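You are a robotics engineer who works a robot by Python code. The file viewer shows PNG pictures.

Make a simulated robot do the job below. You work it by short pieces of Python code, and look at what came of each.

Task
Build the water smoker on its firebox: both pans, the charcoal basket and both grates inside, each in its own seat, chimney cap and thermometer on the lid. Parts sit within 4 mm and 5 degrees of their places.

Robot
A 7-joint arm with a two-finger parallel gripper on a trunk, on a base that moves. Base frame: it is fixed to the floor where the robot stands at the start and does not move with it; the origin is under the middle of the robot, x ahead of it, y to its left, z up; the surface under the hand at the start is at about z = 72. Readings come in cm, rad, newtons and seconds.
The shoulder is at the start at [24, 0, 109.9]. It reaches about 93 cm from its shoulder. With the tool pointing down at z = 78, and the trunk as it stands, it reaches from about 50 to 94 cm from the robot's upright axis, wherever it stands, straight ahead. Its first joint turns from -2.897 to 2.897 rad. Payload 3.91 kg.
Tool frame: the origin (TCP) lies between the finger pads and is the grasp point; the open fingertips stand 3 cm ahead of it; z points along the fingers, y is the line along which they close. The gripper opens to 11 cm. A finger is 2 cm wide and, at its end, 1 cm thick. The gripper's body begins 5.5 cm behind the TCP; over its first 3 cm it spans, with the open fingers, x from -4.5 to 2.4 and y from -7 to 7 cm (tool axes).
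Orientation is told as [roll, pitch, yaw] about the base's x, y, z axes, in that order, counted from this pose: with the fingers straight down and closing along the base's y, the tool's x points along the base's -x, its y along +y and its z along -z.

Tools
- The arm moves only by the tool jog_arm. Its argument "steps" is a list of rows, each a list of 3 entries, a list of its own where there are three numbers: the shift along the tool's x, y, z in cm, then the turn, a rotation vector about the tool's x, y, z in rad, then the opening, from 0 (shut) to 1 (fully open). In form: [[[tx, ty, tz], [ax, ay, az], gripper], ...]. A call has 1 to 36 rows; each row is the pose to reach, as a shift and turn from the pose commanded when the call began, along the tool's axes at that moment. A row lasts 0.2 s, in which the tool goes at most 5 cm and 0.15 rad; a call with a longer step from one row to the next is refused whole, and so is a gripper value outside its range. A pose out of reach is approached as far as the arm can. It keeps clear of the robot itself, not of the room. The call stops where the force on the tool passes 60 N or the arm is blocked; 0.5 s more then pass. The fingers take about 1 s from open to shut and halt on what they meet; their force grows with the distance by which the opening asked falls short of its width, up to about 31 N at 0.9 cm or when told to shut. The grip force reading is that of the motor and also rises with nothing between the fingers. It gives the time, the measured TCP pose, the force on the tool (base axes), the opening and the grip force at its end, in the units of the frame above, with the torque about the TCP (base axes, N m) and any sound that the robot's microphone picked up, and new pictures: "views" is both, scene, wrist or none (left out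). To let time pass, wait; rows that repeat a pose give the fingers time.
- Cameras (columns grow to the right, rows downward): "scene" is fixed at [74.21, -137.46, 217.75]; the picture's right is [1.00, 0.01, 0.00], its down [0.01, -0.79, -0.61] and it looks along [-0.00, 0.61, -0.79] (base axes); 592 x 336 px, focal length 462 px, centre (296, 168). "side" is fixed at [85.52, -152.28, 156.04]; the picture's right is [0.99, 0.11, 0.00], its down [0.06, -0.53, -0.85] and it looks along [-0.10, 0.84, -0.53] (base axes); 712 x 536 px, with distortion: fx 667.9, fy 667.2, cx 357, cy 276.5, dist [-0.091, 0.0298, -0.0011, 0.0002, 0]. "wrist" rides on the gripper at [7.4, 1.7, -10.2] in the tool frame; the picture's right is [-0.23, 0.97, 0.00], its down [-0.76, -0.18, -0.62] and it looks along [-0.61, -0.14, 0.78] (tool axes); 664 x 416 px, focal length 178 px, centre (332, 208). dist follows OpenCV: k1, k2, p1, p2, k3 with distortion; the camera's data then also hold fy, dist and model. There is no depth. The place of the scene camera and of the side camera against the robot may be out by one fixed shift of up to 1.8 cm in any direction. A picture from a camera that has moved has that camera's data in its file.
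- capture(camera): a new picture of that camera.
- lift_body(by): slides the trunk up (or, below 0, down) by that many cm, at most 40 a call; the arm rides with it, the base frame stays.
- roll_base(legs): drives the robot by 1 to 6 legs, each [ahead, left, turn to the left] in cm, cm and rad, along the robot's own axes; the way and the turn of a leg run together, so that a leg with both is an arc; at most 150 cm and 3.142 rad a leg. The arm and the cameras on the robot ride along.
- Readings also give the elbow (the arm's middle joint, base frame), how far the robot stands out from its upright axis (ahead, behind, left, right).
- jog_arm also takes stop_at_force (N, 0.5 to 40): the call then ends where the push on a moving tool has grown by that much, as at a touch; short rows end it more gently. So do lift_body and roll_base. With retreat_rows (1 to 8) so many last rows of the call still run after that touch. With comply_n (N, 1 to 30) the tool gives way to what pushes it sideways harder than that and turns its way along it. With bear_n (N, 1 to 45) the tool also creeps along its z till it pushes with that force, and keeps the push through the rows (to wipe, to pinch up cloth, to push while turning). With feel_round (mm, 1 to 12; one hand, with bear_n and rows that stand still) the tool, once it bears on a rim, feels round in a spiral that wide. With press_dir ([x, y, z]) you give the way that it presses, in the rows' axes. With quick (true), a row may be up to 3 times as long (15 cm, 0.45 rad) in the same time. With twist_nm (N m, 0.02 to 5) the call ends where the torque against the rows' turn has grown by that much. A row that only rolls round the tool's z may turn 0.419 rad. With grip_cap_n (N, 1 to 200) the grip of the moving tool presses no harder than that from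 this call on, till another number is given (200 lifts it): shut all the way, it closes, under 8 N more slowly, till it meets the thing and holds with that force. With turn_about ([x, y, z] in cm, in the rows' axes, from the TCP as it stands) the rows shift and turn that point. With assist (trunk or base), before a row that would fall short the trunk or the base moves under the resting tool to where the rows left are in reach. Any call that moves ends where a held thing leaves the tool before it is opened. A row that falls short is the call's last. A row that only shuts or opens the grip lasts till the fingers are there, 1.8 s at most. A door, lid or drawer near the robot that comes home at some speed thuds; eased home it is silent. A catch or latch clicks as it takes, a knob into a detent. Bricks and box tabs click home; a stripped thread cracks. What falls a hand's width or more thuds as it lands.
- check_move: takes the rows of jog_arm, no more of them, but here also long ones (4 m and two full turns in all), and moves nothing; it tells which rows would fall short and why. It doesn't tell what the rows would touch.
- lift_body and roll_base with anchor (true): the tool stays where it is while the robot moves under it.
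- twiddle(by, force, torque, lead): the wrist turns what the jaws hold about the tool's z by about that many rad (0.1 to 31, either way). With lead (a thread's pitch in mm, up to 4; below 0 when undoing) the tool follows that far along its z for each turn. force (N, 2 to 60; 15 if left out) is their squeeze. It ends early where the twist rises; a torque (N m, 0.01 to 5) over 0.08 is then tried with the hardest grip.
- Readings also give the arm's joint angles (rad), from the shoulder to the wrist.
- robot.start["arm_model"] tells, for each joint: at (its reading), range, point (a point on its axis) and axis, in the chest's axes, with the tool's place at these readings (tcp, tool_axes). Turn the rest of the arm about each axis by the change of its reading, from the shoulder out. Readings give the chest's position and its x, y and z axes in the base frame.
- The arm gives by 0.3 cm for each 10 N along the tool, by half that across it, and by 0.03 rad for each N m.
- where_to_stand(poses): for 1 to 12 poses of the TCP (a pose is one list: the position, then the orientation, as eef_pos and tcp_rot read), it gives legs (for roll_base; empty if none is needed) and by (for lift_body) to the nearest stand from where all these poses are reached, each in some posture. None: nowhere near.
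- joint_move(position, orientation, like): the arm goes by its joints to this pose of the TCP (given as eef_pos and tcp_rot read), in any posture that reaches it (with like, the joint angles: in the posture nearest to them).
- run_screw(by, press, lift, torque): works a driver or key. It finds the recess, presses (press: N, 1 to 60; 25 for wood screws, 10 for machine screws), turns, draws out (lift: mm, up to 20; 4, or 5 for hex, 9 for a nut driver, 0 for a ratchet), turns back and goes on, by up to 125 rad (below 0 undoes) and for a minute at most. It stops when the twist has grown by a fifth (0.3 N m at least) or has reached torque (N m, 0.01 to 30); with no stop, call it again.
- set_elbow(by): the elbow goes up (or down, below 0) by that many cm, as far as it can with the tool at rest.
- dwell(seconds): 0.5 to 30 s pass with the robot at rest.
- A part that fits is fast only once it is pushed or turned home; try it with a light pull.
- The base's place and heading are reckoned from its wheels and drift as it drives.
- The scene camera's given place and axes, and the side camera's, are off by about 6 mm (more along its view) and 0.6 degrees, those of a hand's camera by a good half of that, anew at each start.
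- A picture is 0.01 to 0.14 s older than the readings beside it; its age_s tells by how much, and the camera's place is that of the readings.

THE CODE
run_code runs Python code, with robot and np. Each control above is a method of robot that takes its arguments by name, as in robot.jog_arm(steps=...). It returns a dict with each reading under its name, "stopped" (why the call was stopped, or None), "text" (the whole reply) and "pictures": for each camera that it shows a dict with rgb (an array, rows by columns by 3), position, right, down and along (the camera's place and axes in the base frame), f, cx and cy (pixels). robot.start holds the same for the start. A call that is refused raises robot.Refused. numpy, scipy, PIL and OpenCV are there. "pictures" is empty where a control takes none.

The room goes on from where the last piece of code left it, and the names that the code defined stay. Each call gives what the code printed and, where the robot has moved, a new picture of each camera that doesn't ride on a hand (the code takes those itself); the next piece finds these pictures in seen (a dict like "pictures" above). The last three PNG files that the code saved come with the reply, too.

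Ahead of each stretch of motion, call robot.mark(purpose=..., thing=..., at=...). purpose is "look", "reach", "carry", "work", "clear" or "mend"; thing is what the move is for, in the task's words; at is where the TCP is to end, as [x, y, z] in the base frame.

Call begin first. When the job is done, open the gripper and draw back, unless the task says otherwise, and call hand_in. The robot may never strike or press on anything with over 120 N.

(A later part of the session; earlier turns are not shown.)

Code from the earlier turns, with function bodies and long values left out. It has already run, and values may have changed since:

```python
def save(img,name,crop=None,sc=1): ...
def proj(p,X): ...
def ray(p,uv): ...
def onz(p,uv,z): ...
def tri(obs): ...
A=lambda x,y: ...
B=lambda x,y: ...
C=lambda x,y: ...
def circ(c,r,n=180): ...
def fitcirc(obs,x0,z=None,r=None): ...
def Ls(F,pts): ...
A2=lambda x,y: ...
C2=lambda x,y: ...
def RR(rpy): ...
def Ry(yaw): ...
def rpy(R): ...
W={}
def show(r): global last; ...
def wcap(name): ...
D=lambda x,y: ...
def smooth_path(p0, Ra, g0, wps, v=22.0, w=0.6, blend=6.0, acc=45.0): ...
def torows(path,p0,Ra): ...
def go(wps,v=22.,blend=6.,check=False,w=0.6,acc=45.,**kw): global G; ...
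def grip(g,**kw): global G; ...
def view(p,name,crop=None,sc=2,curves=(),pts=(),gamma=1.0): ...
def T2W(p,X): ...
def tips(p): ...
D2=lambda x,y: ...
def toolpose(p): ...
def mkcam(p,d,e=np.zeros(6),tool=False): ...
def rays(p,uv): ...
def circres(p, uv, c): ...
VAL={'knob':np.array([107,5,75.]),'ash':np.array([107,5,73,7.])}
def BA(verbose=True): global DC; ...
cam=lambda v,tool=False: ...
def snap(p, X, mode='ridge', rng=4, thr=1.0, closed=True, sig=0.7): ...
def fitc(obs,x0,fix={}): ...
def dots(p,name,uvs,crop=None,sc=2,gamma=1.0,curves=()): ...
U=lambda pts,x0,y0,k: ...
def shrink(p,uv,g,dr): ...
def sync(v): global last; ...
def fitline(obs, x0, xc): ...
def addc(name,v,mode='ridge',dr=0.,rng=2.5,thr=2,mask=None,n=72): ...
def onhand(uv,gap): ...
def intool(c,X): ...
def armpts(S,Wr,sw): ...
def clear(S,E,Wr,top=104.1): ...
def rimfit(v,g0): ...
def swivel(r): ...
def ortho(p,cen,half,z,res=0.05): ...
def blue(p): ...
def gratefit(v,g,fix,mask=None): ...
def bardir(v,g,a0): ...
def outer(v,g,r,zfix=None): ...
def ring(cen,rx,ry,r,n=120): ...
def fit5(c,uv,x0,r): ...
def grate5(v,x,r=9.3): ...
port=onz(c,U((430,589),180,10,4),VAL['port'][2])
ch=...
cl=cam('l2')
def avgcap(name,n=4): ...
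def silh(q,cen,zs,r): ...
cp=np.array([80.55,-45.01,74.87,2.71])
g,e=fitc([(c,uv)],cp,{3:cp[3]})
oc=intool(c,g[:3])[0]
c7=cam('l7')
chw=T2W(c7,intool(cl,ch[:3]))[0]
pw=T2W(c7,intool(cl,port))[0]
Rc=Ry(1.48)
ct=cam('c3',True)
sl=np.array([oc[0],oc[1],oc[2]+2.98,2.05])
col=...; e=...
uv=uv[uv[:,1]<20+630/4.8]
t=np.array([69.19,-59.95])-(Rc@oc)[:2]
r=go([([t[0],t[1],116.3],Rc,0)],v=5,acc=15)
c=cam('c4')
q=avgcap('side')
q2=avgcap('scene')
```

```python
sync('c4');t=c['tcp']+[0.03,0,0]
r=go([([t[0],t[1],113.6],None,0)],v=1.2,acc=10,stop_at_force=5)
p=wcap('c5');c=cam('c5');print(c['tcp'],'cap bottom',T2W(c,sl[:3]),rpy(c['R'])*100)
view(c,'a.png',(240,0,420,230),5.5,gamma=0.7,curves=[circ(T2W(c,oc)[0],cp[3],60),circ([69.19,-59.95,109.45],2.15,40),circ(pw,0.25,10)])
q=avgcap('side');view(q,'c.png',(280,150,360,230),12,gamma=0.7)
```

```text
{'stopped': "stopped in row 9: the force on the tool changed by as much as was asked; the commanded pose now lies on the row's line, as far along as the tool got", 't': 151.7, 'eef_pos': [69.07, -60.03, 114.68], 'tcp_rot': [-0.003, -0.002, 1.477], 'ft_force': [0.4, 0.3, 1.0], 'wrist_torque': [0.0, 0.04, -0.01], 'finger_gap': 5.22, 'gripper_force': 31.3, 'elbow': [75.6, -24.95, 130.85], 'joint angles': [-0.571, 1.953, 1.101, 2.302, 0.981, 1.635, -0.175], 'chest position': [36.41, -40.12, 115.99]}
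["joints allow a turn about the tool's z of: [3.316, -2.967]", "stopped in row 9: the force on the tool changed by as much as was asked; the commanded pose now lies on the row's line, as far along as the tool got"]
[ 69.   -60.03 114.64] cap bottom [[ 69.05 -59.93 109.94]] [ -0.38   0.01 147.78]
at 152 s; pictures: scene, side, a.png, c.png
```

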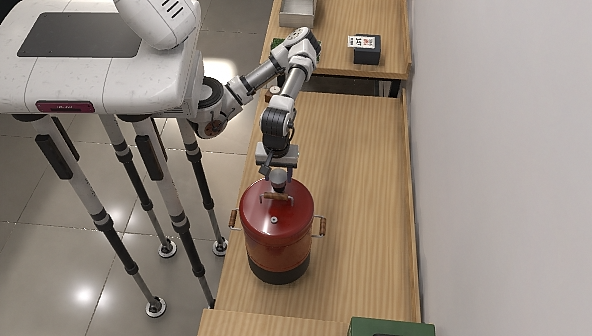

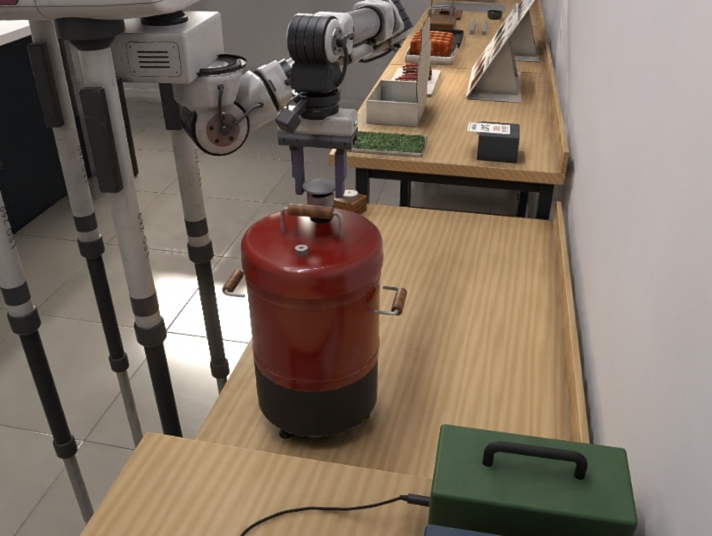

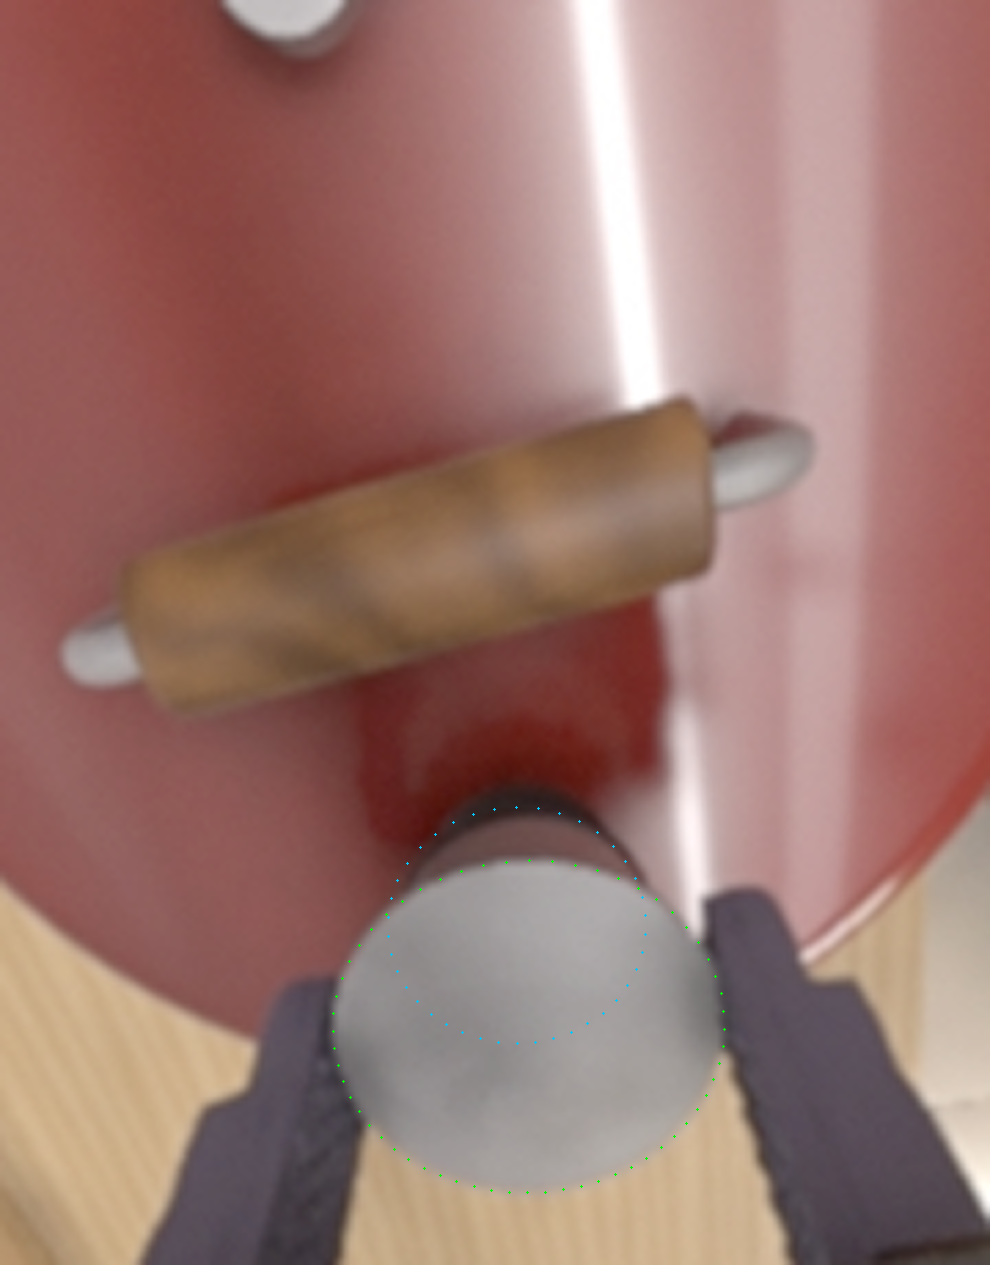

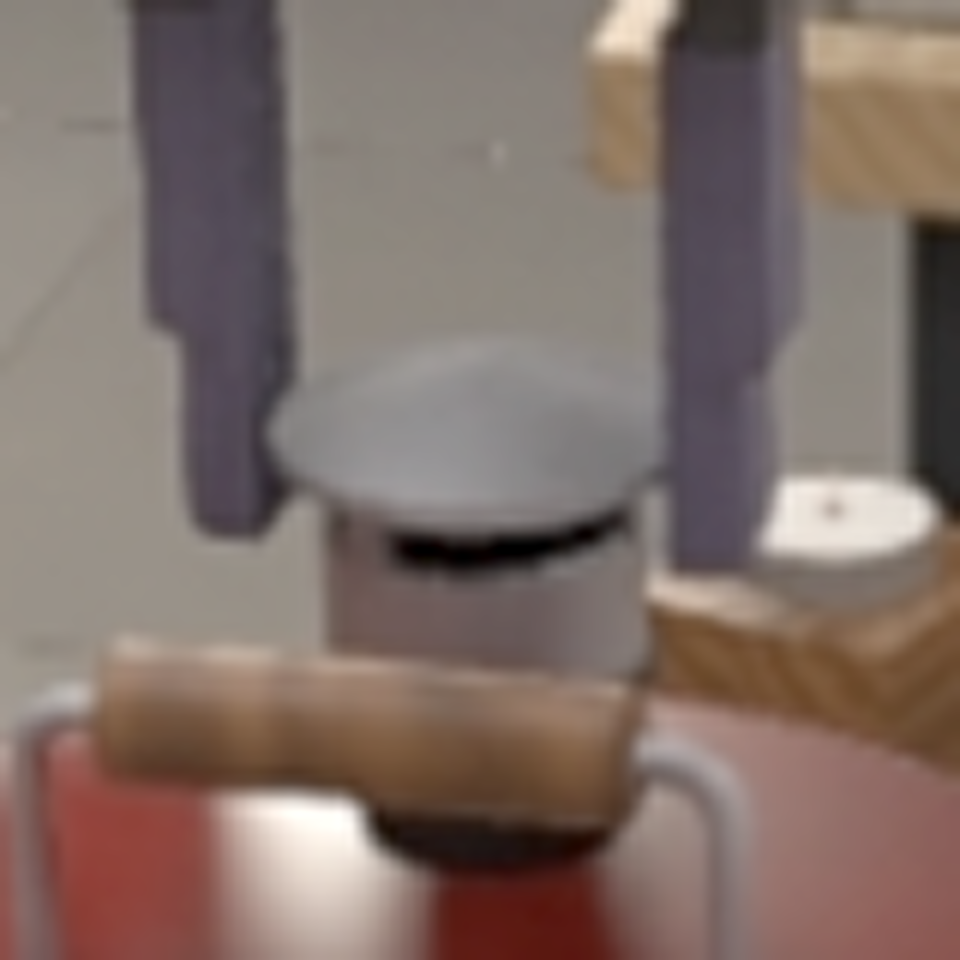

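```python
th=onz(cam('start'),(344.5,111),77.3);dr=VAL['port']-onz(cam('start'),U((285,597),158,98,9),77.06);print(th,dr)
th=th+dr+[0.1,-0.05,0];print('edge of next table',onz(cam('start'),(396,52.5),85.5)+dr,onz(cam('start'),(385,225),85.5)+dr)
robot.mark(purpose='clear',thing='chimney cap',at=[69.05,-60,121])
grip(0.62);wcap('c6');sync('c6')
TP=[([69.05,-60,121.5],Rc,0.62),([77,-40,118],None,0.62),([th[0]+2,th[1]-5,99],None,0.62),([th[0],th[1],93],None,0.62)]
go(TP+[([th[0],th[1],79],None,0.6)],check=True,blend=4)
robot.mark(purpose='reach',thing='thermometer',at=[th[0],th[1],79.4])
r=go(TP+[([th[0],th[1],86],None,0.6)],blend=4)
p=wcap('th1');c=cam('th1');print(c['tcp'])
view(c,'a.png',None,2,pts=[th])
q=avgcap('side');view(q,'c.png',(280,150,380,230),11,gamma=0.7)
```

```text
[63.8  14.41 77.3 ] [ 0.41 -0.24  0.  ]
edge of next table [57.55 21.75 85.5 ] [88.66 18.88 85.5 ]
{'stopped': None, 't': 152.4, 'eef_pos': [69.07, -60.03, 114.68], 'tcp_rot': [-0.003, -0.002, 1.477], 'ft_force': [0.4, 0.5, 0.6], 'wrist_torque': [-0.03, 0.0, -0.02], 'finger_gap': 6.83, 'gripper_force': 0.0, 'elbow': [75.68, -24.8, 130.94], 'joint angles': [-0.571, 1.953, 1.101, 2.304, 0.981, 1.635, -0.175], 'chest position': [36.42, -40.12, 115.99]}
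['mean force: [0.17, 0.04, 0.21]', "joints allow a turn about the tool's z of: [3.316, -2.967]"]
27 every row is in reach
{'stopped': None, 't': 158.0, 'eef_pos': [64.04, 13.86, 85.91], 'tcp_rot': [0.003, 0.003, 1.485], 'ft_force': [-1.4, -0.5, -1.1], 'wrist_torque': [-0.02, -0.03, -0.02], 'finger_gap': 6.51, 'gripper_force': 0.0, 'elbow': [34.75, -6.24, 111.21], 'joint angles': [-2.0, 1.449, 1.686, 1.489, 1.684, 1.452, 2.159], 'chest position': [36.42, -40.12, 115.99]}
["joints allow a turn about the tool's z of: [0.873, -5.236]"]
[64.1  13.98 85.92]
at 158 s; pictures: scene, side, a.png, c.png
```

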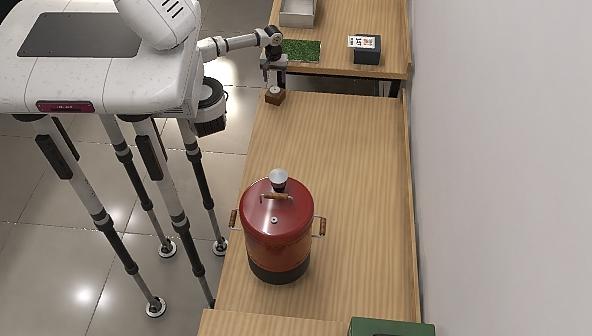

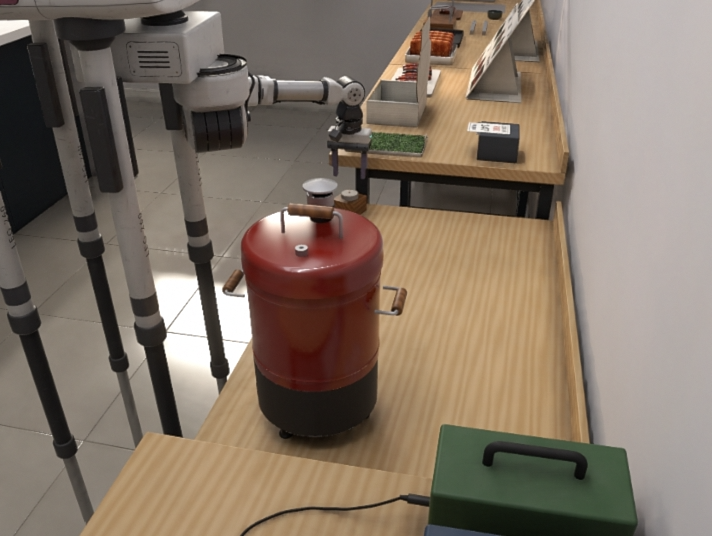

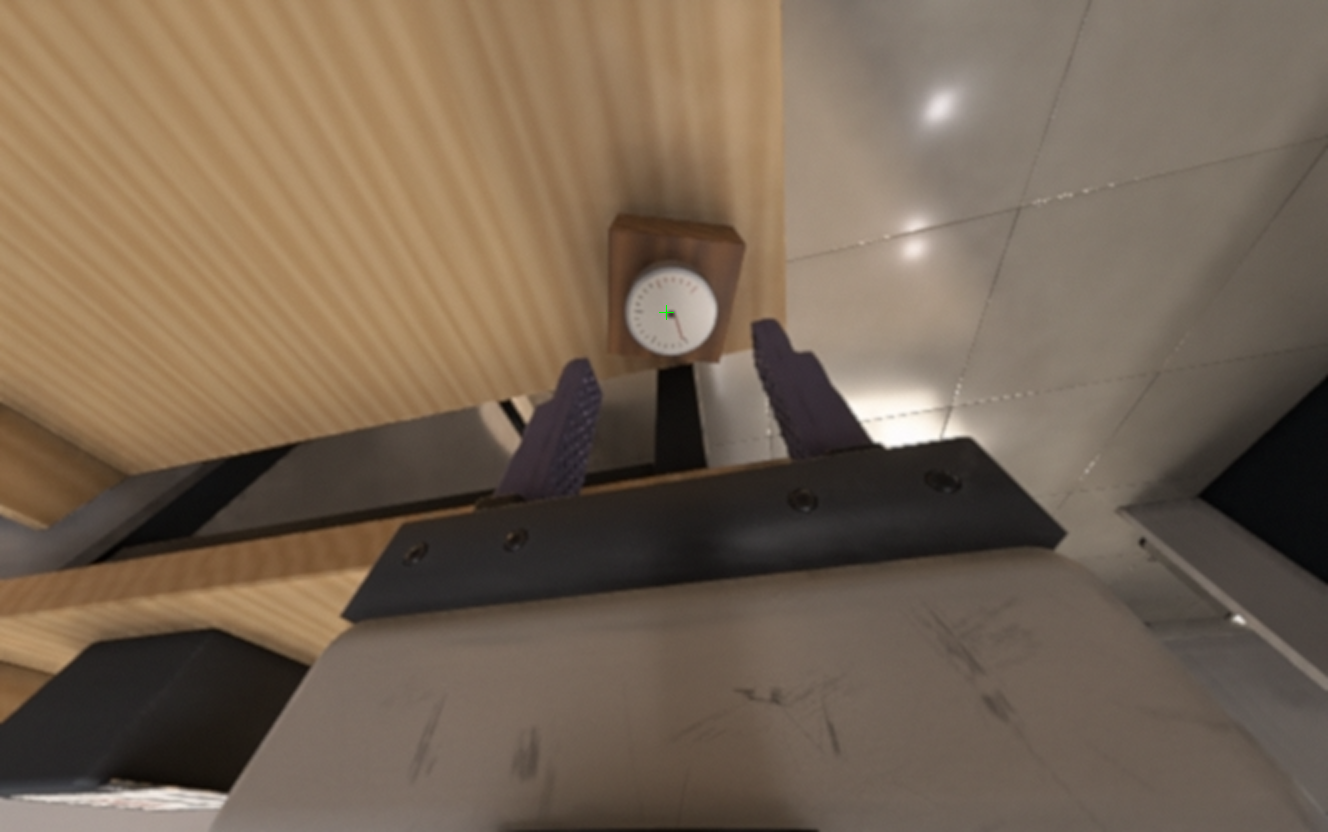

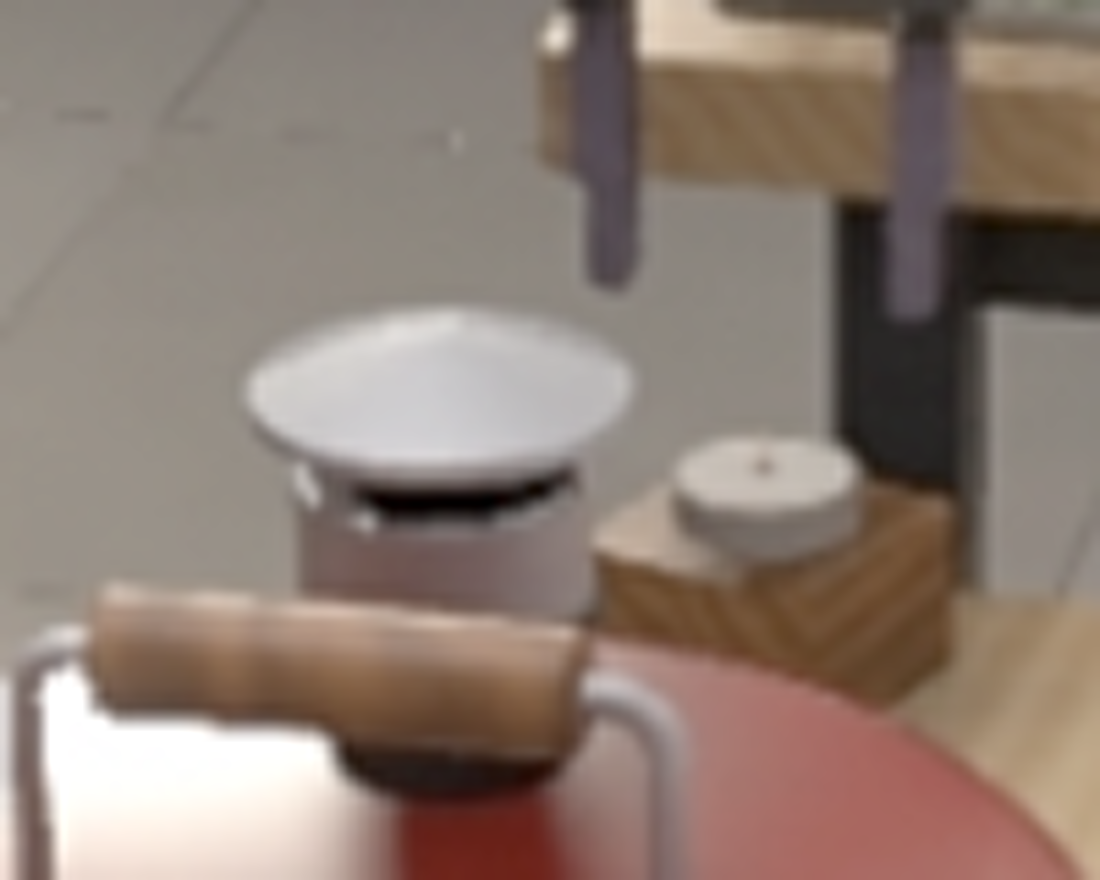

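```python
def dialfit(c,g,fix,gap,rng=4):
    g=np.array(g,float)
    for k in (rng,2):
        uv,_=snap(c,circ(g,g[3],60),[0,0,-1],k,thr=5);uv=uv[~onhand(uv,gap)];g,e=fitc([(c,uv)],g,fix)
    return g,e
for z in (77,77.4,77.8):
    print(z,dialfit(c,[64.1,14.1,z,2.35],{2:z},6.5),dialfit(cam('start'),[63.8,14.41,z,2.35],{2:z},11))
a=onz(c,U((611,226),0,0,2),76.3);print(a,[ (z,onz(c,U((620,213),0,0,2),z)) for z in (71.85,)])
view(c,'a.png',(290,95,385,190),11,gamma=0.8)
```

```text
77 (array([64.15, 14.44, 77.  ,  2.47]), np.float64(0.11)) (array([63.98, 14.39, 77.  ,  2.41]), np.float64(0.09))
77.4 (array([64.1 , 14.28, 77.4 ,  2.42]), np.float64(0.11)) (array([63.9 , 14.38, 77.4 ,  2.38]), np.float64(0.11))
77.8 (array([64.06, 14.12, 77.8 ,  2.37]), np.float64(0.06)) (array([63.83, 14.37, 77.8 ,  2.36]), np.float64(0.11))
[65.67  9.48 76.3 ] [(71.85, array([65.7 ,  9.61, 71.85]))]
at 158 s; pictures: a.png
```

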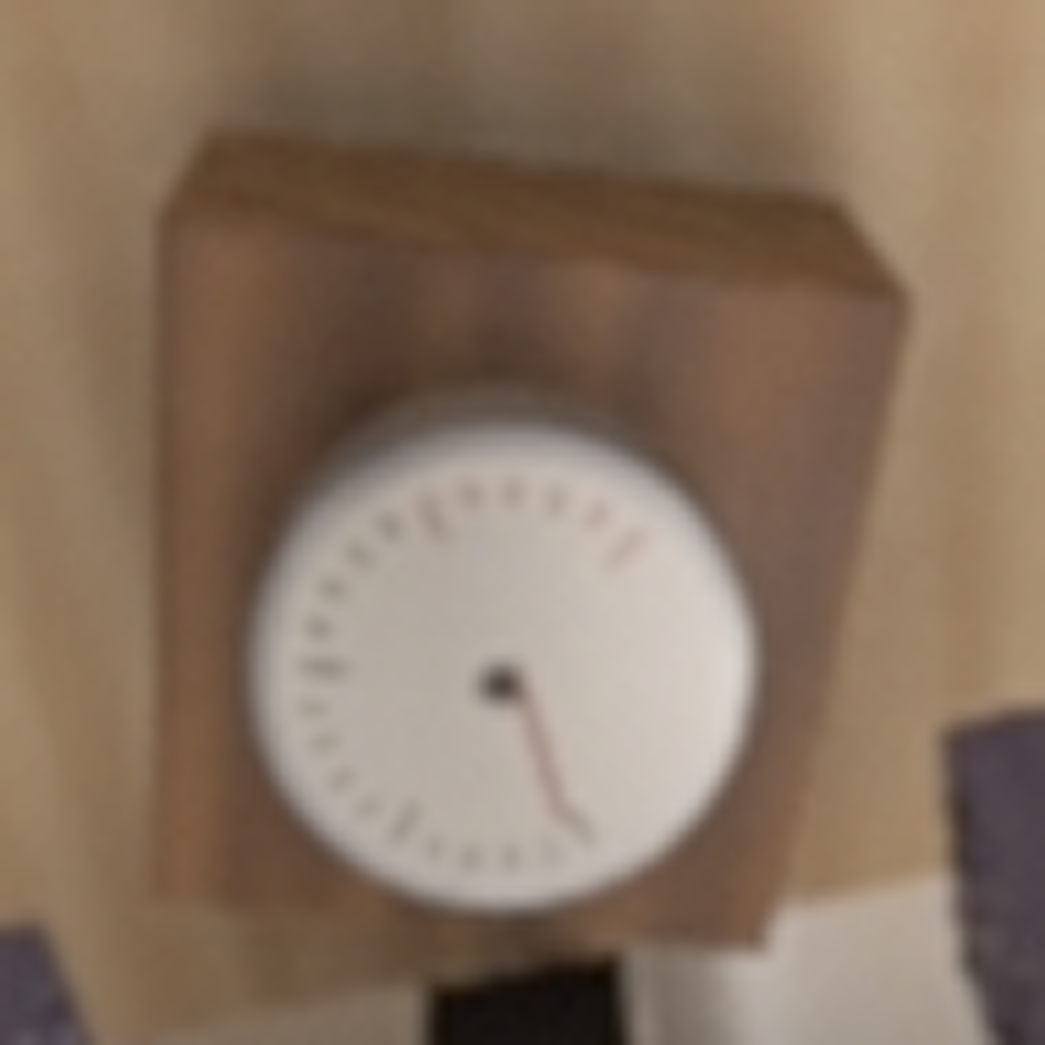

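```python
sync('th1')
r=go([([64.06,14.12,79.6],Rc,0.55)],v=5,stop_at_force=4)
wcap('th2');c=cam('th2');print(c['tcp'],rpy(c['R'])*100)
g,e=dialfit(c,[64.06,14.14,77.75,2.37],{3:2.37},6);print(g,e,intool(c,g[:3]))
view(c,'a.png',(265,110,410,235),8,gamma=0.8,curves=[circ(g,g[3],60)])
```

```text
{'stopped': None, 't': 161.0, 'eef_pos': [64.04, 13.99, 79.64], 'tcp_rot': [0.003, 0.003, 1.474], 'ft_force': [0.0, -0.1, -0.3], 'wrist_torque': [0.02, 0.0, 0.03], 'finger_gap': 6.22, 'gripper_force': 0.1, 'elbow': [35.44, -6.62, 108.06], 'joint angles': [-1.979, 1.363, 1.745, 1.421, 1.754, 1.374, 2.194], 'chest position': [36.42, -40.12, 115.99]}
["joints allow a turn about the tool's z of: [0.698, -5.585]"]
[64.04 14.05 79.61] [  0.33   0.25 147.49]
[64.08 14.04 77.72  2.37] 0.15 [[ 0.   -0.05  1.89]]
at 161 s; pictures: scene, side, a.png
```

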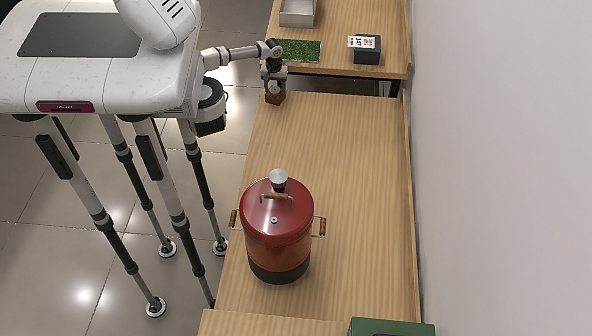

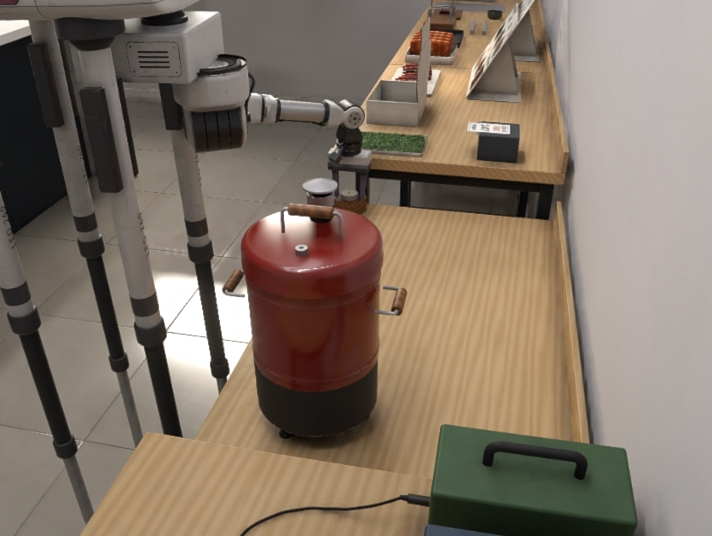

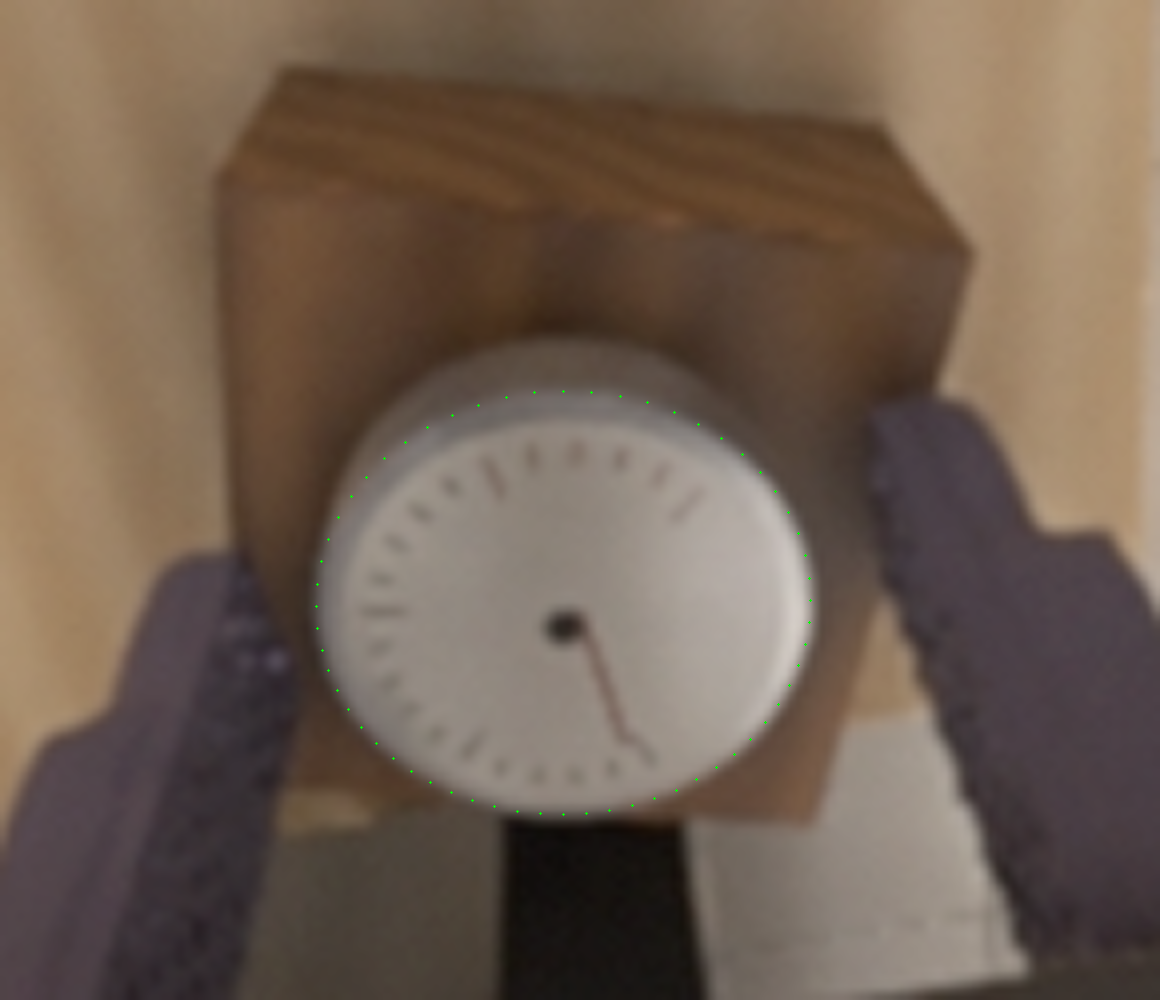

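```python
r=grip(0)
assert 4.2<r['finger_gap']<5
wcap('th3');c=cam('th3');g,e=dialfit(c,g,{3:2.37},4.6);ot=intool(c,g[:3])[0];print(g,e,ot);sync('th3')
robot.mark(purpose='carry',thing='thermometer',at=[pw[0],pw[1],111.5])
r=go([(c['tcp']+[0,0,7],None,0)],v=5,acc=15)
wcap('th4');c=cam('th4');g,e=dialfit(c,np.r_[T2W(c,ot)[0],2.37],{3:2.37},4.6);print(g,e,intool(c,g[:3]))
view(c,'a.png',(265,90,410,235),8,gamma=0.8,curves=[circ(g,g[3],60)])
q=avgcap('side');view(q,'c.png',(320,150,380,220),14,gamma=0.7)
```

```text
{'stopped': None, 't': 162.1, 'eef_pos': [64.12, 14.17, 79.66], 'tcp_rot': [0.002, 0.003, 1.474], 'ft_force': [0.0, 0.4, 0.7], 'wrist_torque': [0.03, -0.02, -0.01], 'finger_gap': 4.65, 'gripper_force': 30.7, 'elbow': [35.31, -6.31, 108.2], 'joint angles': [-1.981, 1.363, 1.745, 1.422, 1.754, 1.375, 2.192], 'chest position': [36.42, -40.12, 115.99]}
['mean force: [0.0, 0.03, 0.11]', "joints allow a turn about the tool's z of: [0.698, -5.585]"]
[64.08 14.13 77.69  2.37] 0.22 [ 0.01 -0.    1.94]
{'stopped': None, 't': 164.3, 'eef_pos': [64.07, 14.08, 86.64], 'tcp_rot': [0.003, 0.003, 1.474], 'ft_force': [-0.2, 0.4, 0.0], 'wrist_torque': [-0.02, 0.01, -0.01], 'finger_gap': 4.65, 'gripper_force': 31.1, 'elbow': [34.45, -6.24, 111.31], 'joint angles': [-2.004, 1.447, 1.662, 1.492, 1.688, 1.475, 2.171], 'chest position': [36.5, -40.04, 115.83]}
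["joints allow a turn about the tool's z of: [0.698, -5.236]"]
[64.23 14.62 84.06  2.37] 0.08 [[-0.52 -0.06  2.56]]
at 164 s; pictures: scene, side, a.png, c.png
```

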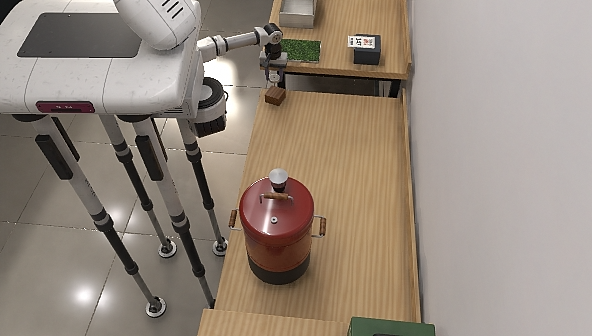

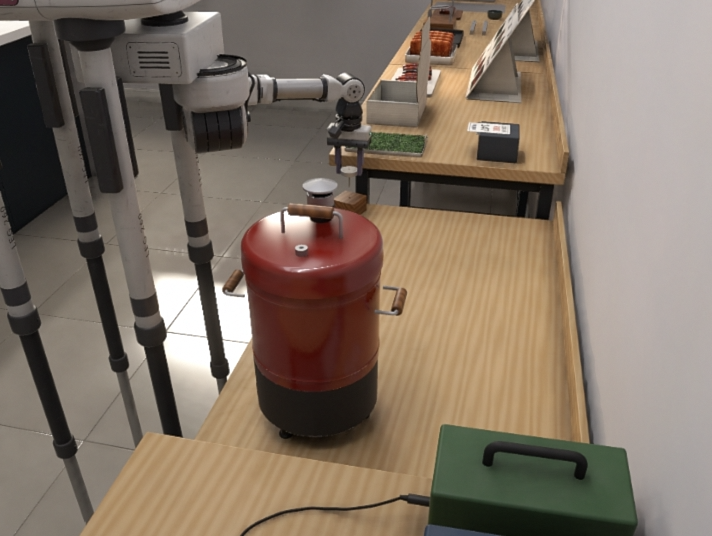

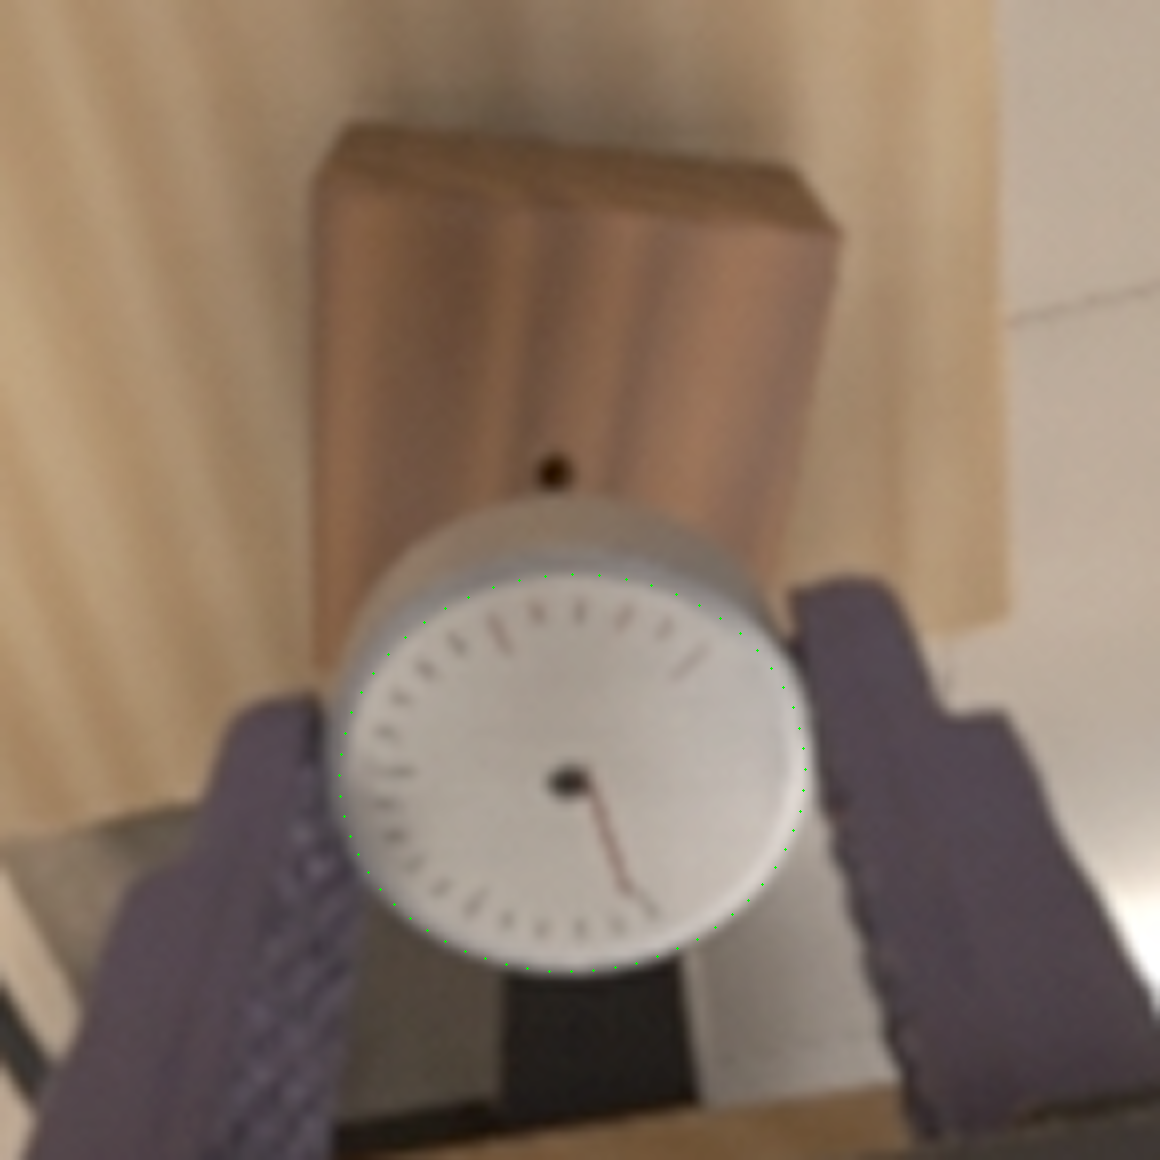

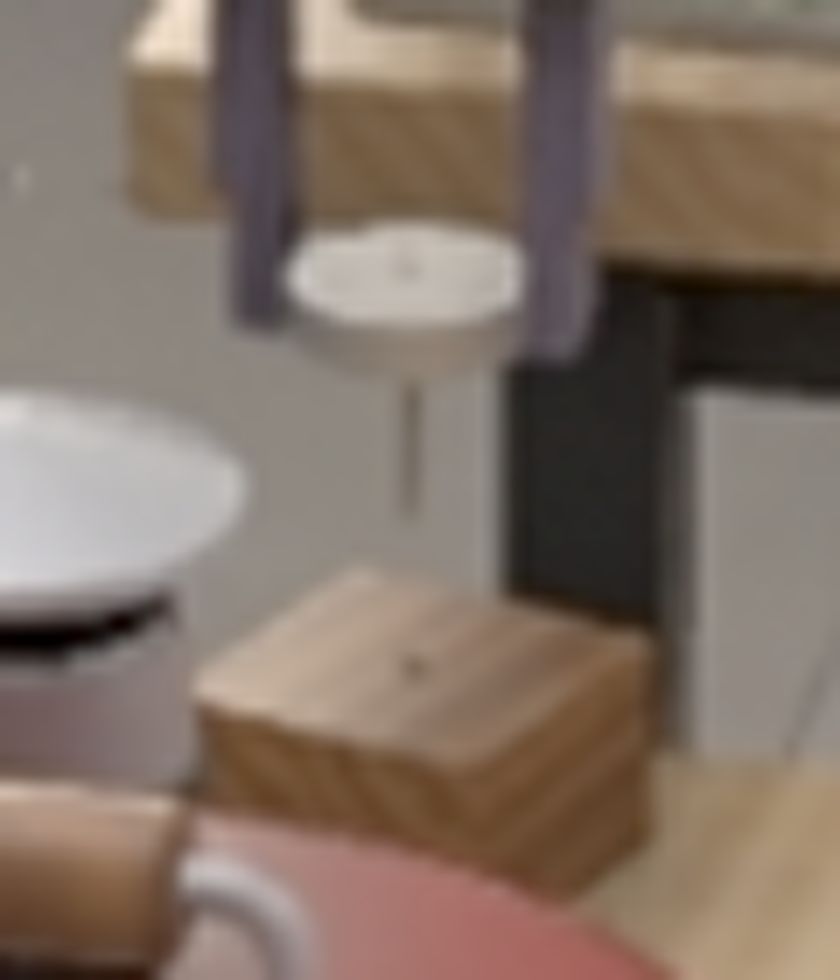

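```python
def blob(p,uv,rad=3.5,ch=None):
    im=p['rgb'].astype(float).mean(2) if ch is None else p['rgb'][:,:,ch].astype(float);u=np.array(uv,float)
    for _ in range(5):
        yy,xx=np.mgrid[int(u[1])-7:int(u[1])+8,int(u[0])-7:int(u[0])+8];d=np.hypot(xx+.5-u[0],yy+.5-u[1]);I=im[yy,xx]
        bg=np.median(I[(d>rad-0.5)&(d<rad+1)]);w=np.clip(bg-I-0.2*(bg-I[d<rad].min()),0,None)*(d<rad);u=np.array([(w*(xx+.5)).sum(),(w*(yy+.5)).sum()])/w.sum()
    return u
print('hub',[blob(W[v],(335.7,188)) for v in('th2','th3','th4')])
hole=blob(W['th4'],(334.1,149));X=onz(cam('th4'),hole,76.3);print('hole',hole,X,intool(cam('th4'),X))
Rt=cam('th4')['R'];sync('th4');t=pw[:2]-(Rt@[0,0,7.2])[:2]
r=go([([65,11,94],None,0),([81,-42,117],None,0),([79,-68,120],None,0),([t[0],t[1],119.5],Rt,0)],blend=8,v=20,acc=30)
wcap('th5');c=cam('th5');print(c['tcp'],rpy(c['R'])*100,rpy(cam('th3')['R'])*100,'hub',blob(W['th5'],(335.7,188)))
view(c,'a.png',(200,0,470,235),4.6,gamma=0.8,curves=[circ(pw,0.27,10),circ(pw,0.95,30)])
q=avgcap('side');view(q,'c.png',(265,175,345,265),11,gamma=0.7)
```

```text
hub [array([335.79, 188.47]), array([336.26, 187.85]), array([336.3 , 187.85])]
hole [334.14 149.14] [64.19 14.15 76.3 ] [[-0.07 -0.09 10.32]]
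{'stopped': None, 't': 171.2, 'eef_pos': [68.14, -71.69, 119.08], 'tcp_rot': [0.002, -0.002, 1.475], 'ft_force': [0.9, -0.1, -0.2], 'wrist_torque': [0.01, 0.0, -0.03], 'finger_gap': 4.65, 'gripper_force': 30.6, 'elbow': [78.72, -37.54, 132.49], 'joint angles': [-0.168, 2.007, 1.176, 1.99, 1.005, 1.721, -0.283], 'chest position': [36.48, -40.23, 116.01]}
["joints allow a turn about the tool's z of: [3.316, -2.793]"]
[ 68.2  -71.64 119.05] [  0.24  -0.15 147.59] [  0.28   0.31 147.51] hub [336.23 187.9 ]
at 171 s; pictures: scene, side, a.png, c.png
```

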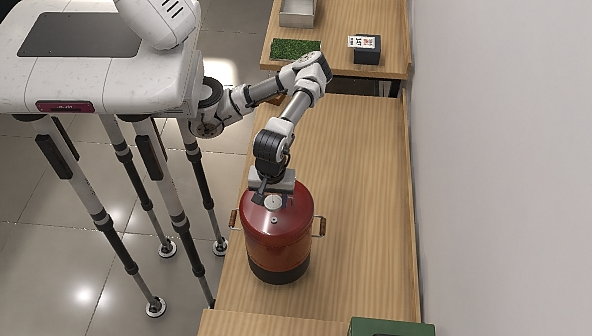

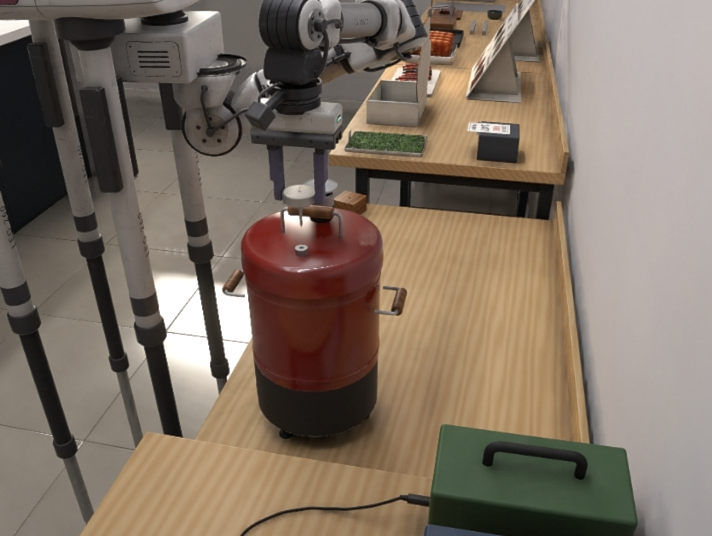

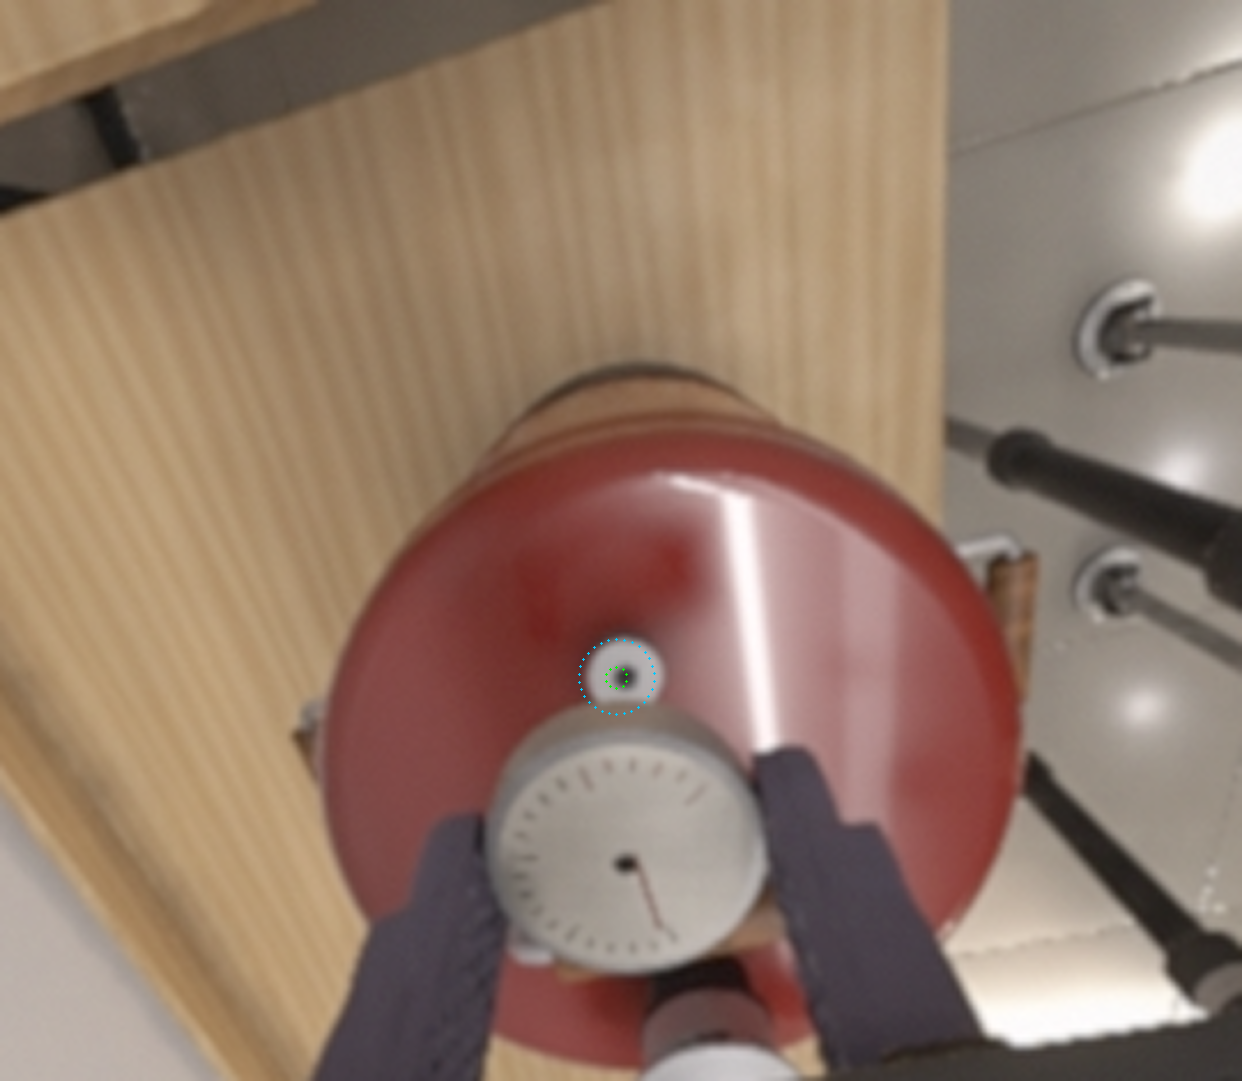

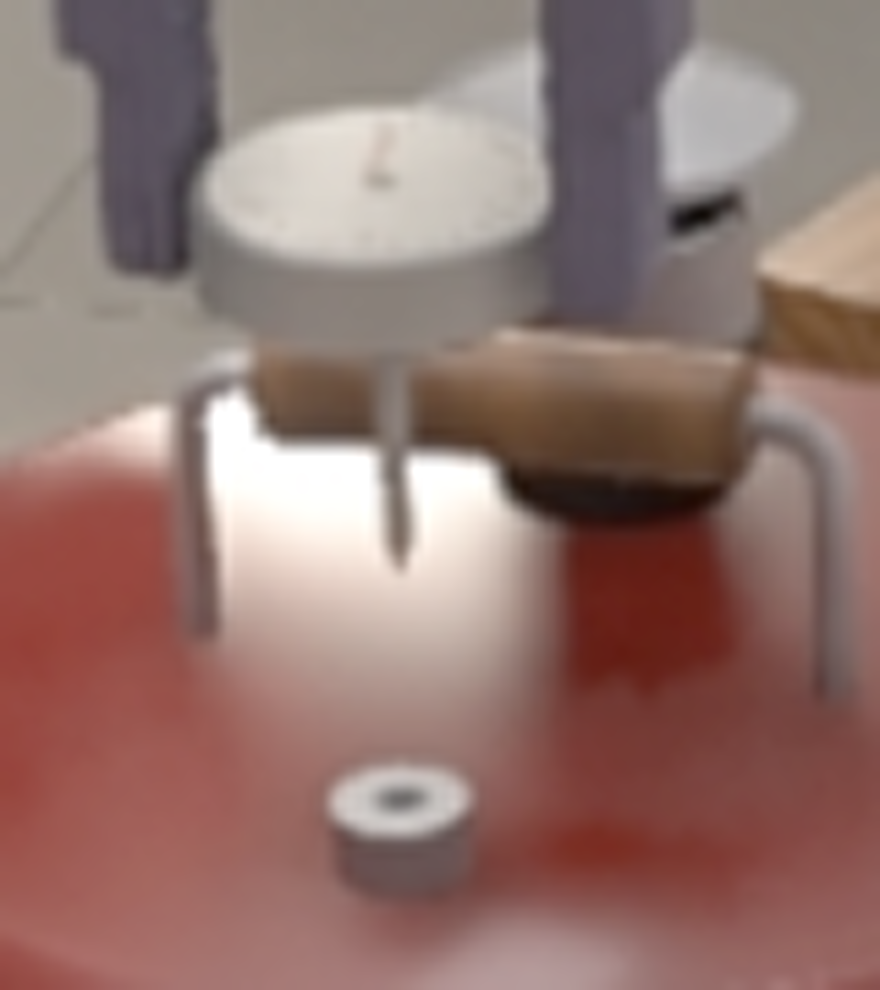

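```python
ph=blob(W['th5'],(335.7,147.3));pn=onz(c,ph,108.22);tipo=np.array([0.0,-0.02,7.25]);print(ph,pn,'tip',T2W(c,tipo))
sync('th5');t=pn[:2]-(c['R']@tipo)[:2]
r=go([([t[0],t[1],115.9],None,0)],v=3,acc=10)
wcap('th6');c=cam('th6');print(c['tcp'],'tip',T2W(c,tipo))
for v in('th5','th6'):
    cc=cam(v);g=np.array([68.6,-65.8,106.15,10.77]);uv,_=snap(cc,circ(g,g[3],180),[-1,1,0],4,thr=4);uv=uv[~onhand(uv,4.6)&(uv[:,1]>165)&(np.abs(uv[:,0]-338)>35)];print(v,fitc([(cc,uv)],g,{2:106.15}),len(uv))
view(c,'a.png',(270,110,400,225),9,gamma=0.8,curves=[circ(pn,0.97,30),circ(pn-[0,0,1.1],0.97,30)])
q=avgcap('side');view(q,'c.png',(275,200,330,262),16,gamma=0.7)
q2=avgcap('scene');view(q2,'b.png',(258,195,290,227),28,gamma=0.7)
```

```text
[335.95 147.32] [ 68.06 -71.52 108.22] tip [[ 68.2  -71.63 111.8 ]]
{'stopped': None, 't': 172.9, 'eef_pos': [68.08, -71.57, 116.15], 'tcp_rot': [0.002, -0.002, 1.475], 'ft_force': [0.2, -1.2, -0.4], 'wrist_torque': [0.0, -0.03, 0.02], 'finger_gap': 4.65, 'gripper_force': 30.7, 'elbow': [79.02, -37.66, 131.18], 'joint angles': [-0.173, 1.976, 1.222, 2.046, 1.049, 1.672, -0.302], 'chest position': [36.49, -40.23, 116.01]}
["joints allow a turn about the tool's z of: [3.316, -2.793]"]
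[ 68.07 -71.52 116.16] tip [[ 68.08 -71.52 108.91]]
th5 (array([ 68.41, -65.68, 106.15,  10.63]), np.float64(0.13)) 28
th6 (array([ 68.46, -65.62, 106.15,  10.69]), np.float64(0.22)) 32
at 173 s; pictures: scene, side, a.png, c.png, b.png
```

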